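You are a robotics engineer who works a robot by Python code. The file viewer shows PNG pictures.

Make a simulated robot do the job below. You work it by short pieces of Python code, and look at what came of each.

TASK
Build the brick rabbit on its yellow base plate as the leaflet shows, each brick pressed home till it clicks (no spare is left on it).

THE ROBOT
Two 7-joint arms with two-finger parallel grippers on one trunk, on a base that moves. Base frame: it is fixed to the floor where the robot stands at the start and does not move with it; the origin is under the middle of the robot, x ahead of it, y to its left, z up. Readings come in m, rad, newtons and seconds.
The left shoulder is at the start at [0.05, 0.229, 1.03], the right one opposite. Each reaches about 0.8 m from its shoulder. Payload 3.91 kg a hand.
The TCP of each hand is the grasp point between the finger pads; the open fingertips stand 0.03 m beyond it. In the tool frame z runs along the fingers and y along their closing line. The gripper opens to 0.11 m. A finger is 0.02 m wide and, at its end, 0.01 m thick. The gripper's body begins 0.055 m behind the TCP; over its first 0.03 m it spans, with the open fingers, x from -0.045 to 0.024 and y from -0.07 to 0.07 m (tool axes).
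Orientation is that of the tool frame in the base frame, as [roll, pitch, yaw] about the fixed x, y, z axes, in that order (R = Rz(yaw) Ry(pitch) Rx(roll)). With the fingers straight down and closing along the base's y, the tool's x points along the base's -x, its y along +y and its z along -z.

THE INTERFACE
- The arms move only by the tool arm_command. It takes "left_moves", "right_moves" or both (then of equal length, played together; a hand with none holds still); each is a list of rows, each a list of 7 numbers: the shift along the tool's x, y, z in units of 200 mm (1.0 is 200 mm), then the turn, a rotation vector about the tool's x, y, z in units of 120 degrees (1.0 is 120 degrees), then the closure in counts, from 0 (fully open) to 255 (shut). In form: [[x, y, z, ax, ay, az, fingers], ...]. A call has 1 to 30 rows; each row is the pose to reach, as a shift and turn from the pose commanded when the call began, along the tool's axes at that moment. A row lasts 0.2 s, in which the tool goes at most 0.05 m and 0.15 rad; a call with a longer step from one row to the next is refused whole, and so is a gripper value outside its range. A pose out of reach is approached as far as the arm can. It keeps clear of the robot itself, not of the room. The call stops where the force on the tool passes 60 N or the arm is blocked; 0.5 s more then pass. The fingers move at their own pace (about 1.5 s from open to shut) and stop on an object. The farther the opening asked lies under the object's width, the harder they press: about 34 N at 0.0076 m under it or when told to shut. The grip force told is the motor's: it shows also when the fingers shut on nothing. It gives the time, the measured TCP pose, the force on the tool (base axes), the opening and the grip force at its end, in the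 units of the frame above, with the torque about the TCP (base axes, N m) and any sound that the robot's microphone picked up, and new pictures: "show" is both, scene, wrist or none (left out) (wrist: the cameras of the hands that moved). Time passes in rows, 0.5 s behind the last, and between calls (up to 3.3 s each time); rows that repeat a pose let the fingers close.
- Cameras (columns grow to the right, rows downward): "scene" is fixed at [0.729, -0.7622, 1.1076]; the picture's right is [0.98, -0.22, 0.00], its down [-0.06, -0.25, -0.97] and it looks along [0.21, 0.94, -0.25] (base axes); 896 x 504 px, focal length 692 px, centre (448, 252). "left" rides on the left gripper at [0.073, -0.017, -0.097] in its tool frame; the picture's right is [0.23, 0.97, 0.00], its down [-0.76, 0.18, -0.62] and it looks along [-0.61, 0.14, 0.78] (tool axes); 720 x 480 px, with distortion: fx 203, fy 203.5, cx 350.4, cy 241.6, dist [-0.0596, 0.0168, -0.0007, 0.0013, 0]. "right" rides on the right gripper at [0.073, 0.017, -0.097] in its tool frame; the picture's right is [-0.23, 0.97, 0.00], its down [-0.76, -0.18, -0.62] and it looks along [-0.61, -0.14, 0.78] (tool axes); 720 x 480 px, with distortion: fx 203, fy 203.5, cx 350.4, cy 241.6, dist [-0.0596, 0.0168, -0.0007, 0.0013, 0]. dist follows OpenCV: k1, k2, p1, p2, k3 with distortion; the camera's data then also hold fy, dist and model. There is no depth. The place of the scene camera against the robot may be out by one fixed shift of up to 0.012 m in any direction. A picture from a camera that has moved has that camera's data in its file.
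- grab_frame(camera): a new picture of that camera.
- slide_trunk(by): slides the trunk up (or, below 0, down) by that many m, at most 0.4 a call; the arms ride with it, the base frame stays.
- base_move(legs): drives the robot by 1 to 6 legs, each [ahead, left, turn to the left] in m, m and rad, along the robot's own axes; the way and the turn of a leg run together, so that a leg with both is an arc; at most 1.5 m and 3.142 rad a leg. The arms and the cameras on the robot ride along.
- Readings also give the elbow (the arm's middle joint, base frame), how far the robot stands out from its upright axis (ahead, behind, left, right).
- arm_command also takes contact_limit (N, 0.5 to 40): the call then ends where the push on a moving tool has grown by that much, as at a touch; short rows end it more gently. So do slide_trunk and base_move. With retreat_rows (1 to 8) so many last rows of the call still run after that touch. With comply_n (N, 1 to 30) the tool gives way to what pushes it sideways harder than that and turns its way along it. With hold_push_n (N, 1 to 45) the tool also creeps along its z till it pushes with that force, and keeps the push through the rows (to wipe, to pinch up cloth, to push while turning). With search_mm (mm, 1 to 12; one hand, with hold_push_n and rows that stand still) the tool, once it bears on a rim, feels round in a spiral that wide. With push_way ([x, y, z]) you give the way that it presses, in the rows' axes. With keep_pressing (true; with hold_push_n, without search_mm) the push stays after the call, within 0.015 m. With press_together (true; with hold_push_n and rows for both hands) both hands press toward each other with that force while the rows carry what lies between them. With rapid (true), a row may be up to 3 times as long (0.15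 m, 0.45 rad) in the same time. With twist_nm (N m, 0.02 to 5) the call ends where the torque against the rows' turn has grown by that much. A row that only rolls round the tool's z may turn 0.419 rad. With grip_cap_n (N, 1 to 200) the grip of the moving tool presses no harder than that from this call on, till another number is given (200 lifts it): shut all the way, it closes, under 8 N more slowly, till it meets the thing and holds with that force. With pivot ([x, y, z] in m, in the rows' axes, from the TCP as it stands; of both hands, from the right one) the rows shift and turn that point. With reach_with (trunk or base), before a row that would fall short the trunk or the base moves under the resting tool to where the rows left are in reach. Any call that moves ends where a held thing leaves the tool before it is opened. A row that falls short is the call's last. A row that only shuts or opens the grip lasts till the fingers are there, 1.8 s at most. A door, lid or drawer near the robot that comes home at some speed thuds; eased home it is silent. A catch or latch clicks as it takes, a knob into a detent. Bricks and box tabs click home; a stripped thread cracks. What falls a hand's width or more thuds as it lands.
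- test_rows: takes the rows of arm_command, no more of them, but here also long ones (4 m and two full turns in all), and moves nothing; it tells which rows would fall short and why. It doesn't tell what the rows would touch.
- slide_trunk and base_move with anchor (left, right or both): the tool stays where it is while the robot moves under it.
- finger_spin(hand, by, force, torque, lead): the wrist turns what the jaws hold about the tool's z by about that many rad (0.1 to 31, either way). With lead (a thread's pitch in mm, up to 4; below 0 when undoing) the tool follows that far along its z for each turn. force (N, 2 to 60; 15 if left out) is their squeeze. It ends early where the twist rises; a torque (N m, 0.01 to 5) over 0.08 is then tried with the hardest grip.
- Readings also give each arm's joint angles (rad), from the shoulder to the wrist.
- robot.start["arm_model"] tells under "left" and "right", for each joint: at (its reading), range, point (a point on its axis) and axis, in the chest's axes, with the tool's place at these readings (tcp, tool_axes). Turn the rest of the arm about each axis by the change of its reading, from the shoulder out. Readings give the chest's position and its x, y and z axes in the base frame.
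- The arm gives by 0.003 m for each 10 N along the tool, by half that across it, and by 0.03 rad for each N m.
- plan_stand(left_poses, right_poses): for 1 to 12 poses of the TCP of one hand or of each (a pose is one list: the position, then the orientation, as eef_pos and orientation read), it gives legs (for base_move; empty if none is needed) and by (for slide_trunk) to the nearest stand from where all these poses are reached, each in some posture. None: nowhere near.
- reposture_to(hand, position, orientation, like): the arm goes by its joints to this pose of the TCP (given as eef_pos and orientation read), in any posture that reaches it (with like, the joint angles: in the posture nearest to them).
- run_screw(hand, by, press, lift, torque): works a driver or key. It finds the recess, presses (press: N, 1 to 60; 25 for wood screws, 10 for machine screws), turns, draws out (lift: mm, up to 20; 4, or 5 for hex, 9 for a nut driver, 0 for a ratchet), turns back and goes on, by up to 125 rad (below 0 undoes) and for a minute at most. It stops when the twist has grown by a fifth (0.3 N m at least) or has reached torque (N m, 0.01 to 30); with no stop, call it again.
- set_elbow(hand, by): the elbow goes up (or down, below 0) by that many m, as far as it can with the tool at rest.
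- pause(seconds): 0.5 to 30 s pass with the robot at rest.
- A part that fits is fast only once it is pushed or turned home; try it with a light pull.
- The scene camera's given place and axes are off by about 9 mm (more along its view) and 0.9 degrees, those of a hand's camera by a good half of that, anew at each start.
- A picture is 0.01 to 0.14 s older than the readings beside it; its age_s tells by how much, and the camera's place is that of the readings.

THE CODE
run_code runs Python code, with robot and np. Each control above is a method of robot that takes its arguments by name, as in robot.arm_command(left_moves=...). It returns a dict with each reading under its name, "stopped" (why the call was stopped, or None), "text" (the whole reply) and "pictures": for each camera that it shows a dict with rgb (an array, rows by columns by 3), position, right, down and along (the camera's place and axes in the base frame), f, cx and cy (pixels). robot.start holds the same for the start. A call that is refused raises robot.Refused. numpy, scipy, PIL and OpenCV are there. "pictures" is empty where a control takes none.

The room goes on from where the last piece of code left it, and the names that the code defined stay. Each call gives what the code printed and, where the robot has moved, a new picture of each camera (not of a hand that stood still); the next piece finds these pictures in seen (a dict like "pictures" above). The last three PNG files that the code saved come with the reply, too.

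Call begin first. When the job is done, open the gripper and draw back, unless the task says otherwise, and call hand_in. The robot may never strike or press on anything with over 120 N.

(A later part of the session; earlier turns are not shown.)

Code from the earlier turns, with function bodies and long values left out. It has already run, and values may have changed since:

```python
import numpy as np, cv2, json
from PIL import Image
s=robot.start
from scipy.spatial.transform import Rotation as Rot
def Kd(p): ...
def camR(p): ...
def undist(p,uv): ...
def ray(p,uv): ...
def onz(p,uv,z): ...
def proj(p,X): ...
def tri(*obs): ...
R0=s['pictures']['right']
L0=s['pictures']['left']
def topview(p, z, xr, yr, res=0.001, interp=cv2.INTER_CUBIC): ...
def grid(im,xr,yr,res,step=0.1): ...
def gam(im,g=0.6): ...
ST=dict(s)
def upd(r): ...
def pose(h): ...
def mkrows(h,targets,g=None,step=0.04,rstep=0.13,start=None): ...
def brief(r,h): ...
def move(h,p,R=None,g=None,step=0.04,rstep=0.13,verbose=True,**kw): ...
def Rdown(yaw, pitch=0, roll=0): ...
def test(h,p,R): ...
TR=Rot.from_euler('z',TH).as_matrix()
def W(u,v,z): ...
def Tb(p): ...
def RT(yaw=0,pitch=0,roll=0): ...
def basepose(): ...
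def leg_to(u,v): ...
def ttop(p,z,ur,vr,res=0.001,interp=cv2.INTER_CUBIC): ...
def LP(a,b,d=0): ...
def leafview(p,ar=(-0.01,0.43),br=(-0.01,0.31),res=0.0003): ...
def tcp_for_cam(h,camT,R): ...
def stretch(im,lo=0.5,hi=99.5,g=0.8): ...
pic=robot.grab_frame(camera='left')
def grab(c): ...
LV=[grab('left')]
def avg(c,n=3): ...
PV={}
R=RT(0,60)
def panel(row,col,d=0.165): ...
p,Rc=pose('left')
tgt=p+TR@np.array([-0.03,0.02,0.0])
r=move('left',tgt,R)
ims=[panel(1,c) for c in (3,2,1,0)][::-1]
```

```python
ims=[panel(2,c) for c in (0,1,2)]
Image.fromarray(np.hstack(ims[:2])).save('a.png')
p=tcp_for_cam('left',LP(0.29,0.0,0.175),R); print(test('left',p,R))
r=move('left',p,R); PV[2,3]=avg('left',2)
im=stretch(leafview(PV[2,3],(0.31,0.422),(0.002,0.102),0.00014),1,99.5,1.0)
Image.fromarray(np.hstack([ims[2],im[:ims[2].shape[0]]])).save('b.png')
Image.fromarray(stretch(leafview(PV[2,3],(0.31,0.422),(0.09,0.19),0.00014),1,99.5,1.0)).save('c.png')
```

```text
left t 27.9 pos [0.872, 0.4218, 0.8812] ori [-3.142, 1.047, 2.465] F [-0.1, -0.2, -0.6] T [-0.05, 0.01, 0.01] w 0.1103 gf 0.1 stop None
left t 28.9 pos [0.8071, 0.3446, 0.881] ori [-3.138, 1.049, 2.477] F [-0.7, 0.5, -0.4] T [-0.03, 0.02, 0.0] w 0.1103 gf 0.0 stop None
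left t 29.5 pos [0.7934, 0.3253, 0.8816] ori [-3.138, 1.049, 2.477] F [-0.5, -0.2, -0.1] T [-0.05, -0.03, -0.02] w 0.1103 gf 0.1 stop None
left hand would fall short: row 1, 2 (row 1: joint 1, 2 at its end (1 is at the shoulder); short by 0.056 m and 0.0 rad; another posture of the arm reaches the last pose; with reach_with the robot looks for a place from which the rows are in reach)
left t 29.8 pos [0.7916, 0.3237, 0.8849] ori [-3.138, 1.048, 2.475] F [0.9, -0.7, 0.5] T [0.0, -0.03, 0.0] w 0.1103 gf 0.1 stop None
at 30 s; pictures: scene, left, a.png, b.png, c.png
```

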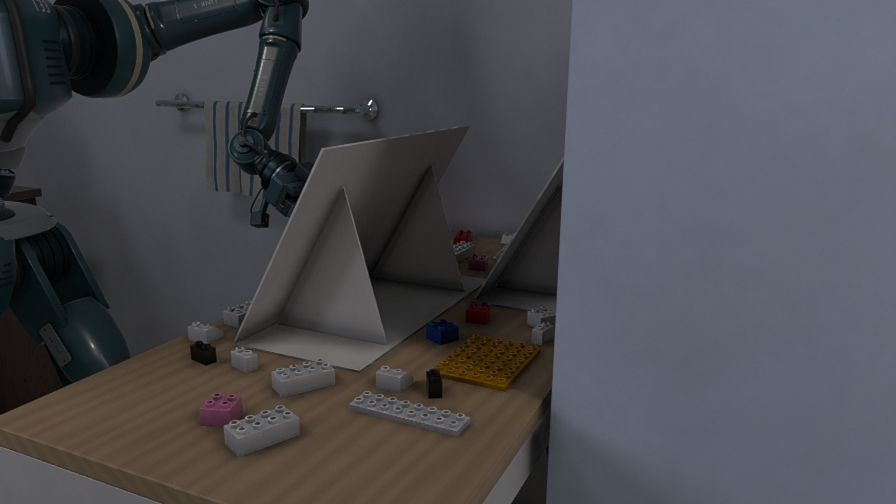

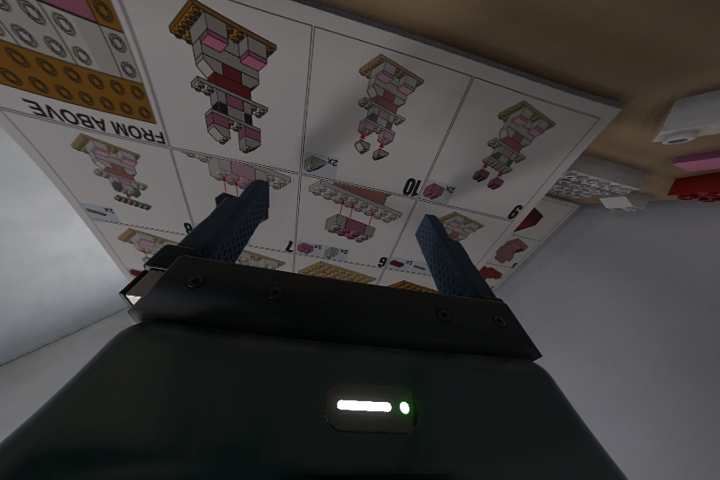

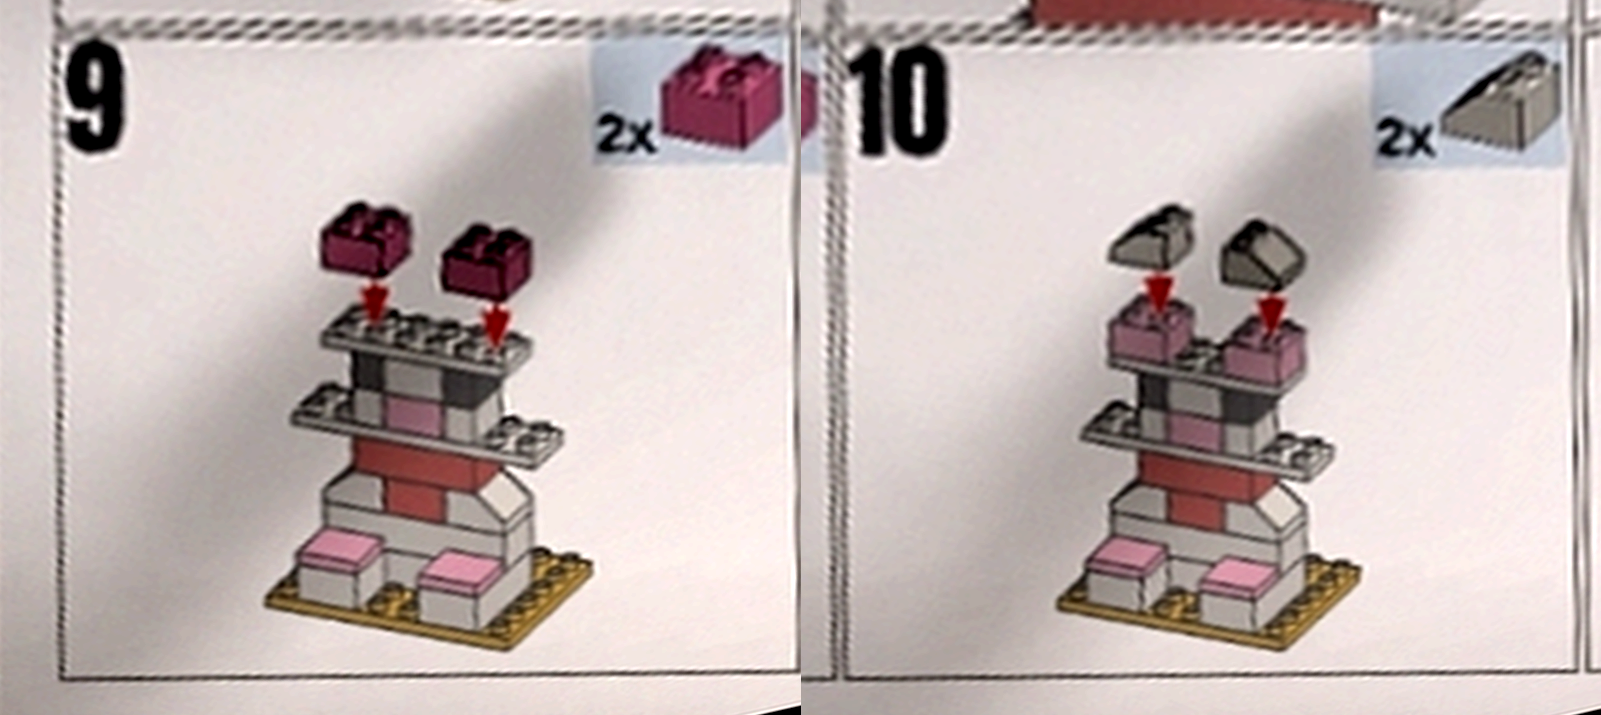

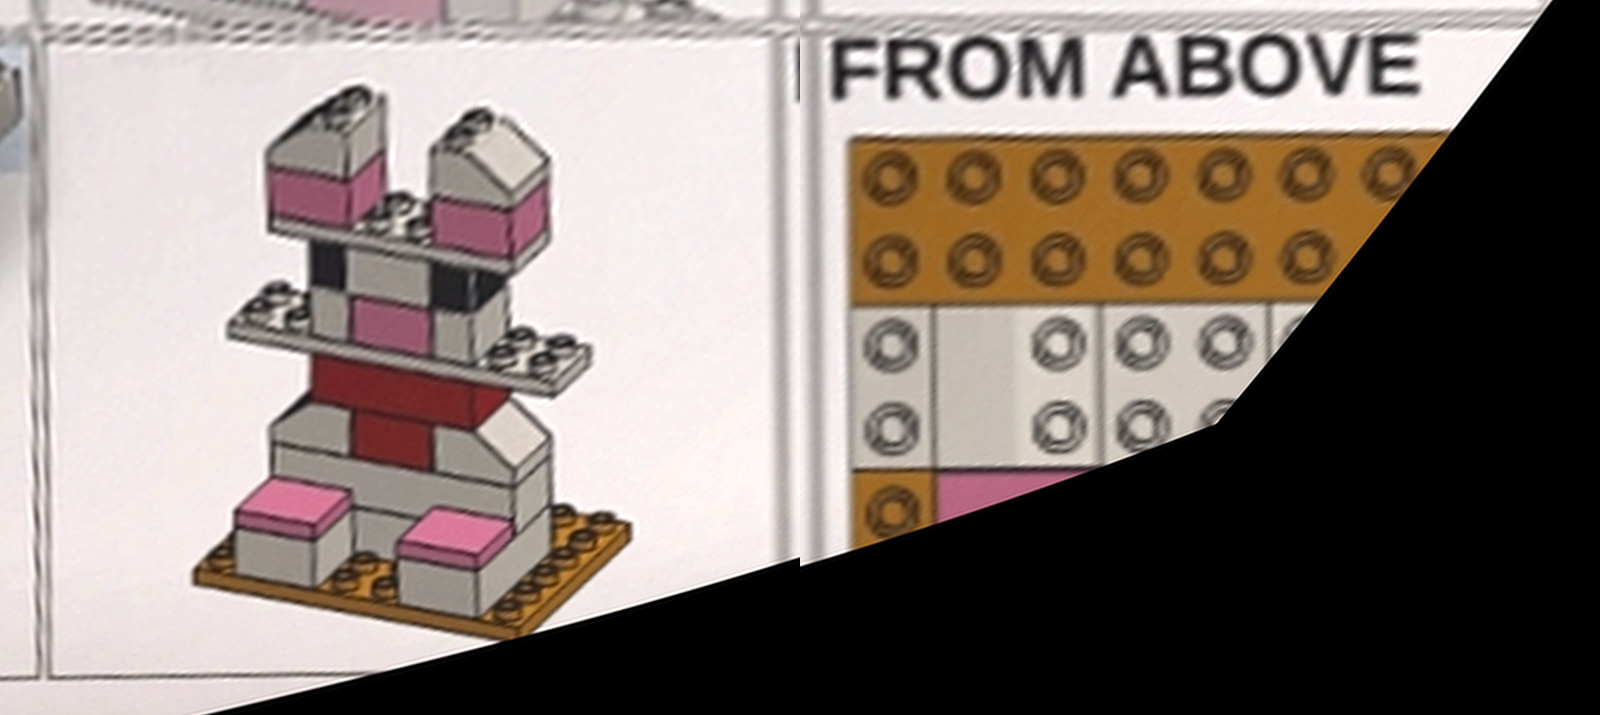

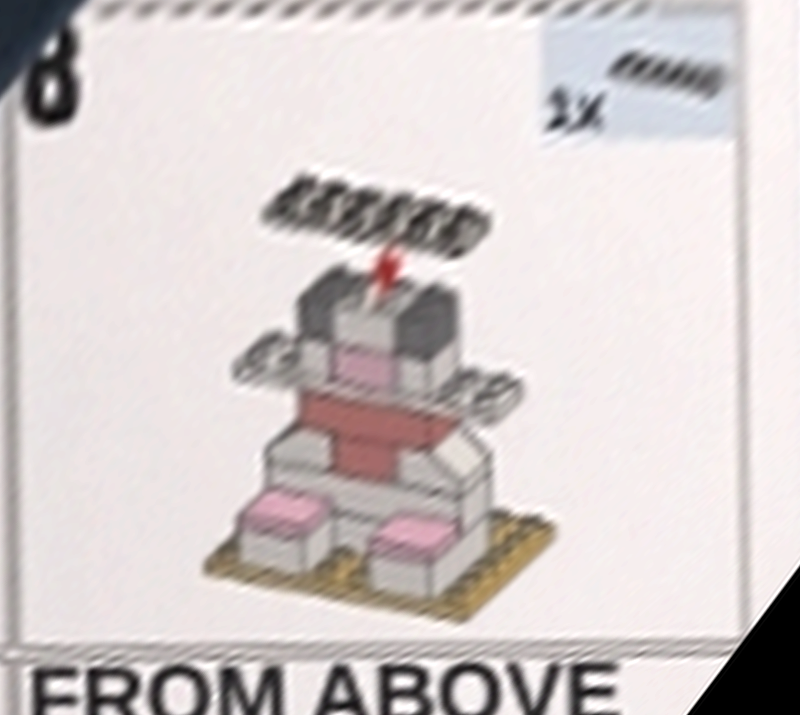

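```python
import time
r=move('left',W(-0.02,0.62,0.98),RT(0,40))
print(test('left',W(0.05,0.80,0.97),RT(0,10)))
print(Tb(r['left_elbow']))
r=move('left',W(0.03,0.72,0.98),RT(0,10)); print(Tb(r['left_elbow']))
r=move('left',W(0.07,0.82,0.95),RT(0,5)); print(Tb(r['left_elbow']),r['stands out'])
A1=avg('left',2)
ur=(-0.05,0.35);vr=(0.65,1.05)
Image.fromarray(grid(stretch(ttop(A1,0.775,ur,vr,0.0004)),ur,vr,0.0004)).save('a.png')
```

```text
left t 31.3 pos [0.7829, 0.4556, 0.9795] ori [3.141, 0.7, 2.461] F [-0.2, 0.2, 1.2] T [0.02, -0.02, 0.0] w 0.1103 gf 0.1 stop None
every row is in reach
[-0.3056  0.7244  1.3576]
left t 33.0 pos [0.8828, 0.5028, 0.9793] ori [-3.14, 0.171, 2.474] F [-0.4, -0.2, 0.6] T [-0.04, -0.01, -0.02] w 0.1103 gf 0.1 stop None
[-0.2667  0.7415  1.3079]
left t 34.0 pos [0.9775, 0.557, 0.9498] ori [3.14, 0.082, 2.468] F [0.4, -0.1, -0.4] T [0.03, -0.02, 0.01] w 0.1103 gf 0.2 stop None
[-0.2127  0.7455  1.2514] [0.545, 0.295, 0.613, 0.586]
at 34 s; pictures: scene, left, a.png
```

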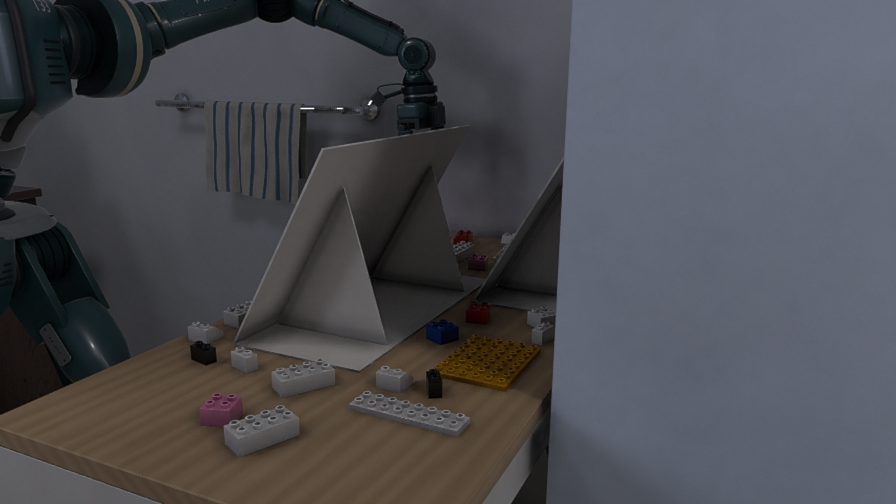

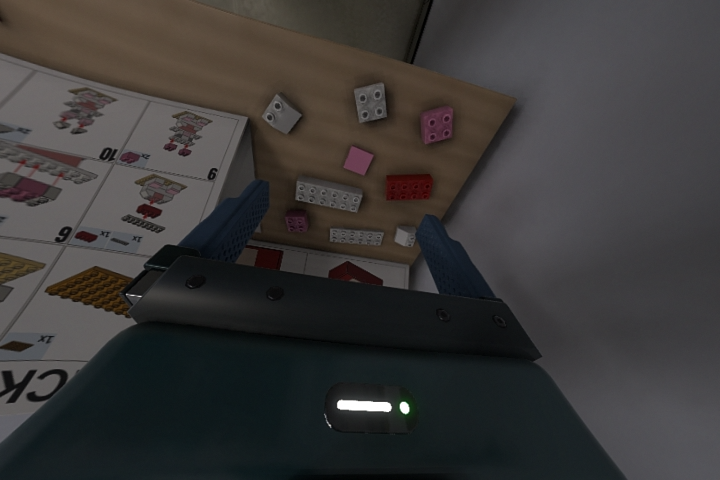

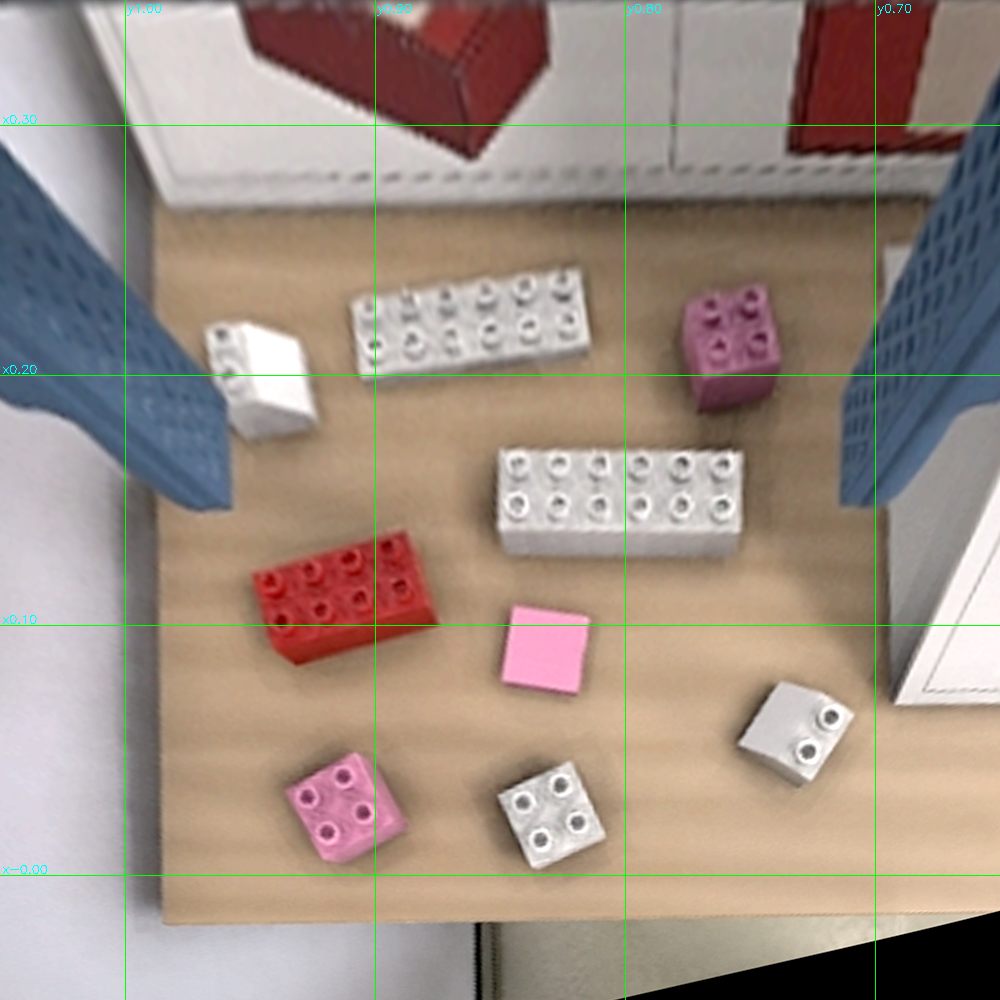

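```python
r=move('left',W(-0.08,0.62,1.05),RT(0,10))
print(test('right',W(0.12,0.14,0.98),RT(0,5)))
r=move('right',W(0.12,0.14,0.98),RT(0,5)); print(Tb(r['right_elbow']),r['stands out'])
A2=avg('right',2)
ur=(-0.05,0.52);vr=(-0.05,0.55)
Image.fromarray(grid(stretch(ttop(A2,0.775,ur,vr,0.0005)),ur,vr,0.0005)).save('a.png')
```

```text
left t 35.8 pos [0.7341, 0.4927, 1.05] ori [3.139, 0.18, 2.473] F [0.2, 0.7, -0.3] T [-0.03, -0.01, -0.01] w 0.1103 gf 0.1 stop None
every row is in reach
right t 37.8 pos [0.5916, -0.0056, 0.9798] ori [-3.138, 0.088, 2.468] F [-0.2, 0.8, -0.6] T [0.02, 0.01, 0.02] w 0.11 gf 0.2 stop None
[-0.1024 -0.0781  1.1274] [0.591, 0.295, 0.537, 0.424]
at 38 s; pictures: scene, right, left, a.png
```

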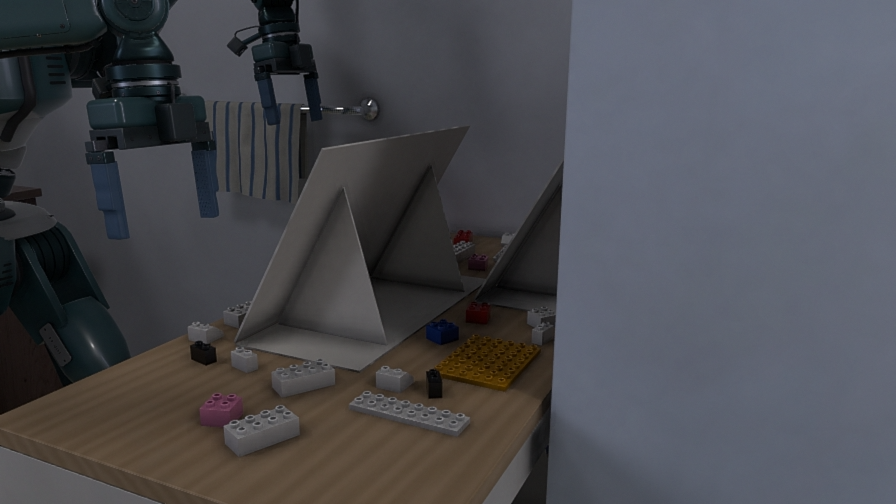

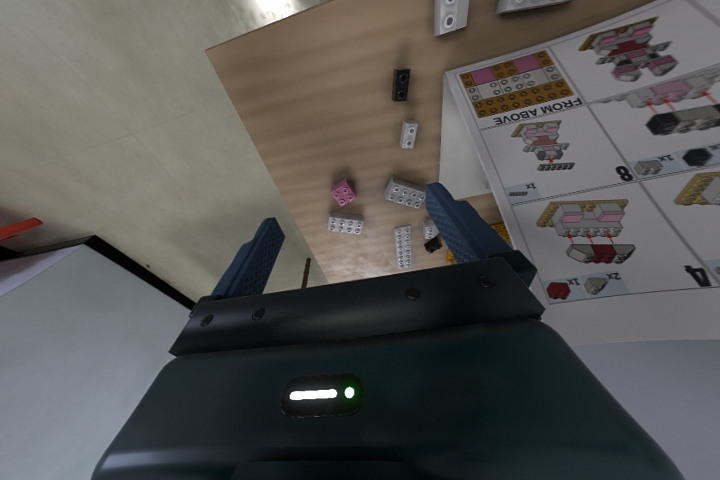

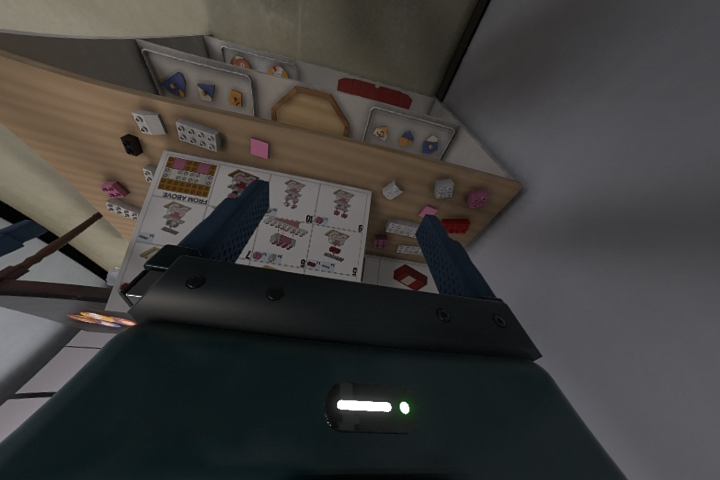

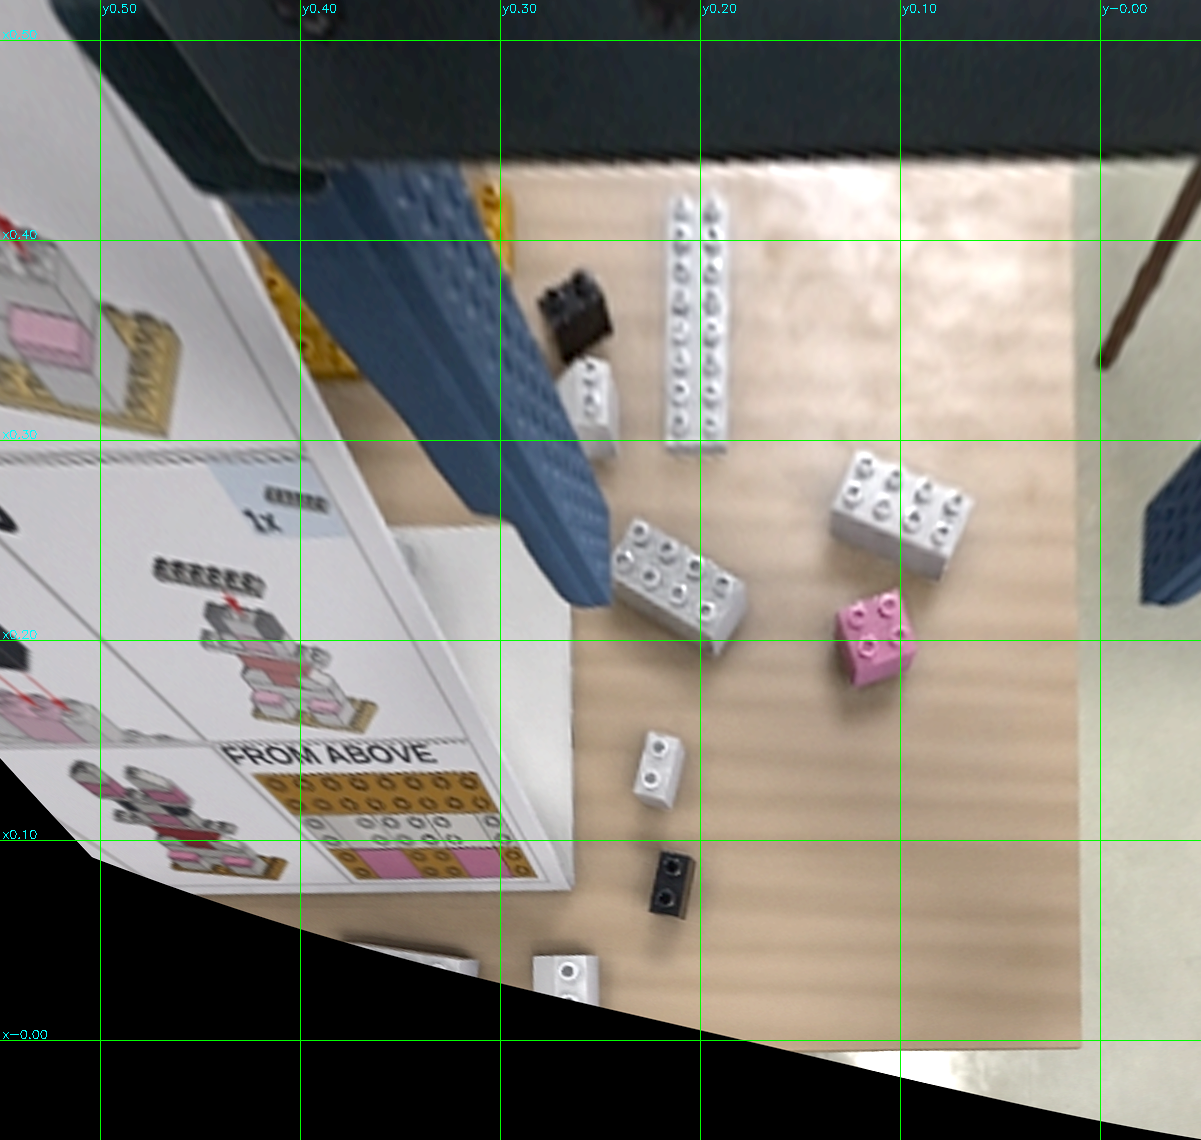

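```python
def cam_in_tool(p,tp,tR):
    return tR.T@(p['position']-tp), np.degrees(Rot.from_matrix(tR.T@camR(p)).as_rotvec())
print(cam_in_tool(R0,np.array(s['right_eef_pos']),Rot.from_euler('xyz',s['right_orientation']).as_matrix()))
print(cam_in_tool(L0,np.array(s['left_eef_pos']),Rot.from_euler('xyz',s['left_orientation']).as_matrix()))
for i in range(3):
    r=upd(robot.pause(seconds=0.5))
    for h in('right','left'):
        p=grab(h); print(h,r[h+'_eef_pos'],r[h+'_orientation'],p['position'],cam_in_tool(p,*pose(h)))
    print(r['robot x, y, heading'],r['chest position'])
print(r['text'])
```

```text
(array([ 0.0739,  0.0166, -0.098 ]), array([-27.3961, -34.5203,  98.6765]))
(array([ 0.0734, -0.0185, -0.0974]), array([-32.3863, -25.8053,  73.779 ]))
right [0.5923, -0.0057, 0.9793] [-3.138, 0.088, 2.468] [0.5399 0.0583 1.07  ] (array([ 0.0726,  0.017 , -0.0975]), array([-27.4127, -34.5473,  98.726 ]))
left [0.7341, 0.4927, 1.0513] [-3.139, 0.178, 2.472] [0.6538 0.5342 1.1342] (array([ 0.0726, -0.0176, -0.0973]), array([-32.597 , -25.7439,  73.7405]))
[0.2475, 0.4446, -0.665] [0.2442, 0.4454, 1.1492]
right [0.5924, -0.0056, 0.9795] [-3.137, 0.087, 2.468] [0.5399 0.0584 1.0701] (array([ 0.0728,  0.0168, -0.0974]), array([-27.5439, -34.5509,  98.7142]))
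left [0.7342, 0.4927, 1.0513] [-3.139, 0.178, 2.472] [0.6539 0.5342 1.1342] (array([ 0.0726, -0.0176, -0.0973]), array([-32.5897, -25.7548,  73.7331]))
[0.2475, 0.4446, -0.665] [0.2442, 0.4454, 1.1492]
right [0.5924, -0.0056, 0.9795] [-3.138, 0.089, 2.47] [0.5399 0.0584 1.0701] (array([ 0.0725,  0.0171, -0.0975]), array([-27.3598, -34.5635,  98.8244]))
left [0.7342, 0.4927, 1.0513] [-3.139, 0.178, 2.472] [0.6538 0.5342 1.1342] (array([ 0.0727, -0.0176, -0.0973]), array([-32.5885, -25.7554,  73.739 ]))
[0.2475, 0.4446, -0.665] [0.2442, 0.4454, 1.1492]
time_s: 39.3
left_eef_pos: [0.7342, 0.4927, 1.0513]
left_orientation: [-3.139, 0.178, 2.472]
left_ft_force: [-0.2, -0.5, -0.1]
left_mean force: [0.22, 0.58, -0.28]
left_torque: [-0.02, 0.03, -0.01]
left_grip_width: 0.1103
left_grasp_force: 0.0
left_joint angles: [-0.002, 2.283, -0.026, 2.225, 2.058, -0.988, 0.564]
left_elbow: [0.5876, 0.7644, 1.3514]
right_eef_pos: [0.5924, -0.0056, 0.9795]
right_orientation: [-3.138, 0.089, 2.47]
right_ft_force: [0.3, -0.2, -0.3]
right_mean force: [0.23, -0.4, -0.23]
right_torque: [-0.01, -0.06, 0.0]
right_grip_width: 0.11
right_grasp_force: 0.1
right_joint angles: [1.491, 0.483, -1.382, 1.389, -1.742, 1.653, -2.253]
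right_elbow: [0.2852, -0.044, 1.1287]
trunk travel left (down, up): [-0.37, 0.133]
robot x, y, heading: [0.2475, 0.4446, -0.665]
stands out: [0.592, 0.295, 0.538, 0.424]
chest position: [0.2442, 0.4454, 1.1492]
chest axes: [[0.7844, -0.6202, 0.0], [0.6202, 0.7844, 0.0], [0.0, 0.0, 1.0]]
at 39 s; pictures: scene
```

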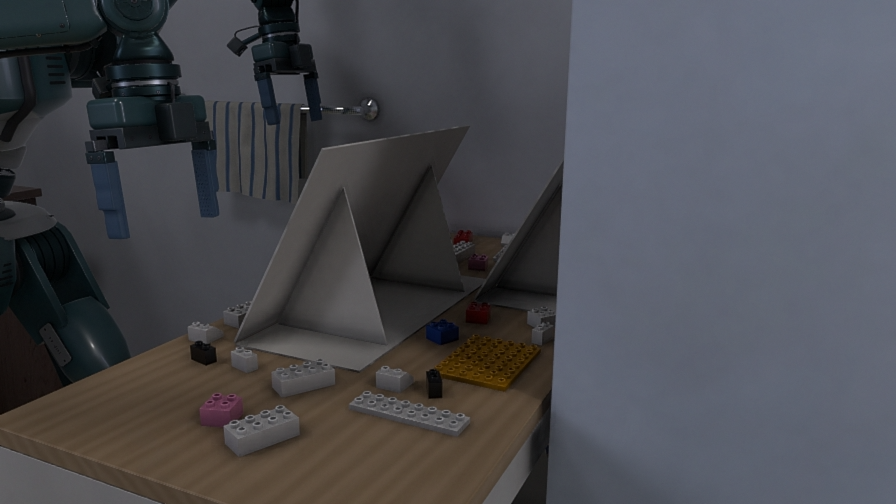

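```python
import shutil,os; print(shutil.which('gcc'),shutil.which('cc'),os.cpu_count())
try:
    import numba; print('numba')
except Exception as e: print(e)
def boxpts(x,y,z,s=0.012):
    g=[np.linspace(a,b,max(2,int(np.ceil((b-a)/s))+1)) for a,b in (x,y,z)]
    P=np.stack(np.meshgrid(*g,indexing='ij'),-1).reshape(-1,3)
    m=np.zeros(len(P),bool)
    for i,(a,b) in enumerate((x,y,z)): m|=np.isclose(P[:,i],a)|np.isclose(P[:,i],b)
    return P[m]
def cylpts(r,z0,z1):
    a=np.linspace(0,2*np.pi,20,endpoint=False)
    return np.array([[r*np.cos(t),r*np.sin(t),z] for t in a for z in np.arange(z0,z1+1e-6,0.015)])
def handpts(h,w=0.11):
    sg=1 if h=='right' else -1
    parts=dict(f=np.vstack([boxpts((-.01,.01),(w/2,w/2+.011),(0.005,.03),0.005),boxpts((-.01,.01),(-w/2-.011,-w/2),(0.005,.03),0.005),boxpts((-.011,.011),(w/2,w/2+.017),(-.055,.005),0.008),boxpts((-.011,.011),(-w/2-.017,-w/2),(-.055,.005),0.008)]),
      body=np.vstack([boxpts((-.045,.024),(-.07,.07),(-.085,-.055)),boxpts((-.045,.035),(-.065,.065),(-.115,-.085))]),
      cam=boxpts((.05,.105),(sg*.017-.028,sg*.017+.028),(-.135,-.08)),wrist=cylpts(0.046,-0.235,-0.115))
    return parts
def sd_poly(P2,poly):
    poly=np.array(poly,float); d=np.full(len(P2),1e9); ins=np.ones(len(P2),bool)
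    for i in range(len(poly)):
        a,b=poly[i],poly[(i+1)%len(poly)]; e=b-a; t=np.clip((P2-a)@e/(e@e),0,1)
        d=np.minimum(d,np.linalg.norm(P2-a-t[:,None]*e,axis=1)); ins&=(e[0]*(P2[:,1]-a[1])-e[1]*(P2[:,0]-a[0]))>=0
    return np.where(ins,-d,d)
def sd_prism(P,poly,v0,v1):
    d2=sd_poly(P[:,[0,2]],poly); dv=np.maximum(v0-P[:,1],P[:,1]-v1)
    return np.where((d2<0)&(dv<0),np.maximum(d2,dv),np.hypot(np.maximum(d2,0),np.maximum(dv,0)))
ZT=0.757
LEAF=lambda du:[(0.075+du,0.755),(0.26+du,0.755),(0.23+du,1.022),(0.222+du,1.022)]
OBS={'leaf1':lambda P:sd_prism(P,LEAF(0),0.263,0.692),'leaf2':lambda P:sd_prism(P,LEAF(0.2),0.565,0.995),
     'back':lambda P:sd_prism(P,[(0.485,0),(3,0),(3,3),(0.485,3)],0.285,3),'lwall':lambda P:1.0-P[:,1],
     'table':lambda P:sd_prism(P,[(-0.015,0),(0.48,0),(0.48,ZT),(-0.015,ZT)],0.0,1.0)}
def clearance(h,p,R,w=0.11,skip=()):
    best=(9,None,None)
    for pn,P in handpts(h,w).items():
        Q=Tb(P@R.T+p)
        for on,f in OBS.items():
            if on in skip or (pn,on) in skip: continue
            d=f(Q).min()
            if d<best[0]: best=(round(float(d),4),pn,on)
    return best
def pathclear(h,p,R,w=0.11,start=None,skip=()):
    p0,R0_=start if start is not None else pose(h); rv=Rot.from_matrix(R0_.T@R).as_rotvec()
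    n=int(max(2,np.linalg.norm(p-p0)/0.02,np.linalg.norm(rv)/0.1))
    return min((clearance(h,p0+(p-p0)*t,R0_@Rot.from_rotvec(rv*t).as_matrix(),w,skip) for t in np.linspace(0,1,n+1)[1:]),key=lambda x:x[0])
PAIRS={'left':[],'right':[]}
def snap(h,n=1):
    upd(robot.pause(seconds=0.5)); p=avg(h,n); p['tool']=pose(h); p['h']=h; p['w']=ST[h+'_grip_width']
    PAIRS[h].append(cam_in_tool(p,*p['tool'])); return p
def lookpose(h,tgt,yaw,pitch,roll,dist,off=0.02):
    R=RT(yaw,pitch,roll); return W(*tgt)-R@np.array([off,0,dist]),R
CV={'left':[],'right':[]}
plan=[((0.22,0.14),0,0,0,0.09),((0.22,0.14),0,25,0,0.09),((0.22,0.15),30,20,0,0.08),((0.22,0.15),60,10,0,0.08),((0.2,0.15),90,20,0,0.09),((0.2,0.15),90,0,20,0.09),((0.18,0.14),40,0,-20,0.08),((0.15,0.15),0,0,20,0.08),((0.15,0.13),-30,10,15,0.08),((0.17,0.11),-60,0,0,0.09),((0.17,0.11),0,-15,0,0.12)]
st=pose('right')
for t,y,pi,ro,d in plan:
    p,R=lookpose('right',(*t,0.775),y,pi,ro,d); print(Tb(p),pathclear('right',p,R,start=st)); st=(p,R)
```

```text
None None 2
No module named 'numba'
[0.24  0.14  0.865] (0.0505, 'f', 'leaf1')
[0.2001 0.14   0.865 ] (0.051, 'f', 'leaf1')
[0.2126 0.1457 0.857 ] (0.0449, 'body', 'leaf1')
[0.2229 0.155  0.8573] (0.0418, 'body', 'leaf1')
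[0.2    0.138  0.8664] (0.0533, 'body', 'leaf1')
[0.2308 0.17   0.8596] (0.048, 'body', 'leaf1')
[0.1777 0.1738 0.8502] (-0.0068, 'body', 'leaf1')
[0.17   0.1226 0.8502] (-0.0018, 'body', 'leaf1')
[0.1451 0.1089 0.8546] (0.0443, 'f', 'table')
[0.18   0.0927 0.865 ] (0.0544, 'f', 'table')
[0.2204 0.11   0.8857] (0.061, 'cam', 'leaf1')
at 39 s; pictures: none, as the robot has not moved
```

```python
def go(h,p,R,minc=0.02,skip=(),w=None,verbose=False,**kw):
    w=ST[h+'_grip_width'] if w is None else w
    c=pathclear(h,p,R,w,skip=skip)
    if c[0]<minc: print('NOT MOVED: clearance',c); return None
    t=test(h,p,R)
    if 'every row' not in t: print('NOT MOVED:',t); return None
    return move(h,p,R,verbose=verbose,**kw)
plan[6]=((0.18,0.10),40,0,-20,0.08)
for t,y,pi,ro,d in plan:
    p,R=lookpose('right',(*t,0.775),y,pi,ro,d)
    r=go('right',p,R)
    if r is not None: CV['right'].append(snap('right')); print(len(CV['right']),Tb(r['right_elbow']),r['stopped'])
ims=[gam(p['rgb'][:300,150:600],0.7) for p in CV['right']]
while len(ims)%3: ims.append(ims[0]*0)
Image.fromarray(np.vstack([np.hstack(ims[i:i+3]) for i in range(0,len(ims),3)])).save('a.png')
Image.fromarray(cv2.resize(gam(CV['right'][0]['rgb'][40:220,250:500],0.7),None,fx=6,fy=6,interpolation=cv2.INTER_CUBIC)).save('b.png')
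```

```text
NOT MOVED: right hand would fall short: row 2 (row 2: the arm is stretched; short by 0.029 m and 0.017 rad; no clear posture reaches the last pose from here; it does with the base 0.1 m ahead and 0.0 to the left; it does with the tool turned by [-0.332, -0.401, 0.0] rad about the base axes; with reach_with the robot looks for a place from which the rows are in reach)
1 [-0.0995 -0.0584  1.0779] None
2 [-0.0907 -0.0468  1.0977] None
NOT MOVED: right hand would fall short: row 1, 2 (row 1: joint 7 at its end (1 is at the shoulder); short by 0.008 m and 0.279 rad; another posture of the arm reaches the last pose; with reach_with the robot looks for a place from which the rows are in reach)
NOT MOVED: right hand would fall short: row 1, 2, 3, 4 (row 1: joint 7 at its end (1 is at the shoulder); short by 0.004 m and 0.279 rad; another posture of the arm reaches the last pose; with reach_with the robot looks for a place from which the rows are in reach)
NOT MOVED: right hand would fall short: row 1, 2, 3, 4, 5 (row 1: joint 7 at its end (1 is at the shoulder); short by 0.007 m and 0.244 rad; no clear posture reaches the last pose from here; it does with the base 0.2 m ahead and 0.0 to the left; with reach_with the robot looks for a place from which the rows are in reach)
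3 [-0.0774 -0.0058  1.1179] None
4 [-0.1005 -0.0632  1.0811] None
5 [-0.1216 -0.1169  1.1029] None
6 [-0.0831 -0.0345  1.1053] None
NOT MOVED: right hand would fall short: row 3, 4 (row 3: the arm is stretched; short by 0.015 m and 0.297 rad; no clear posture reaches the last pose from here; it does with the base 0.1 m ahead and 0.0 to the left; it does with the tool turned by [-0.332, -0.401, 0.0] rad about the base axes; with reach_with the robot looks for a place from which the rows are in reach)
at 51 s; pictures: scene, right, a.png, b.png
```

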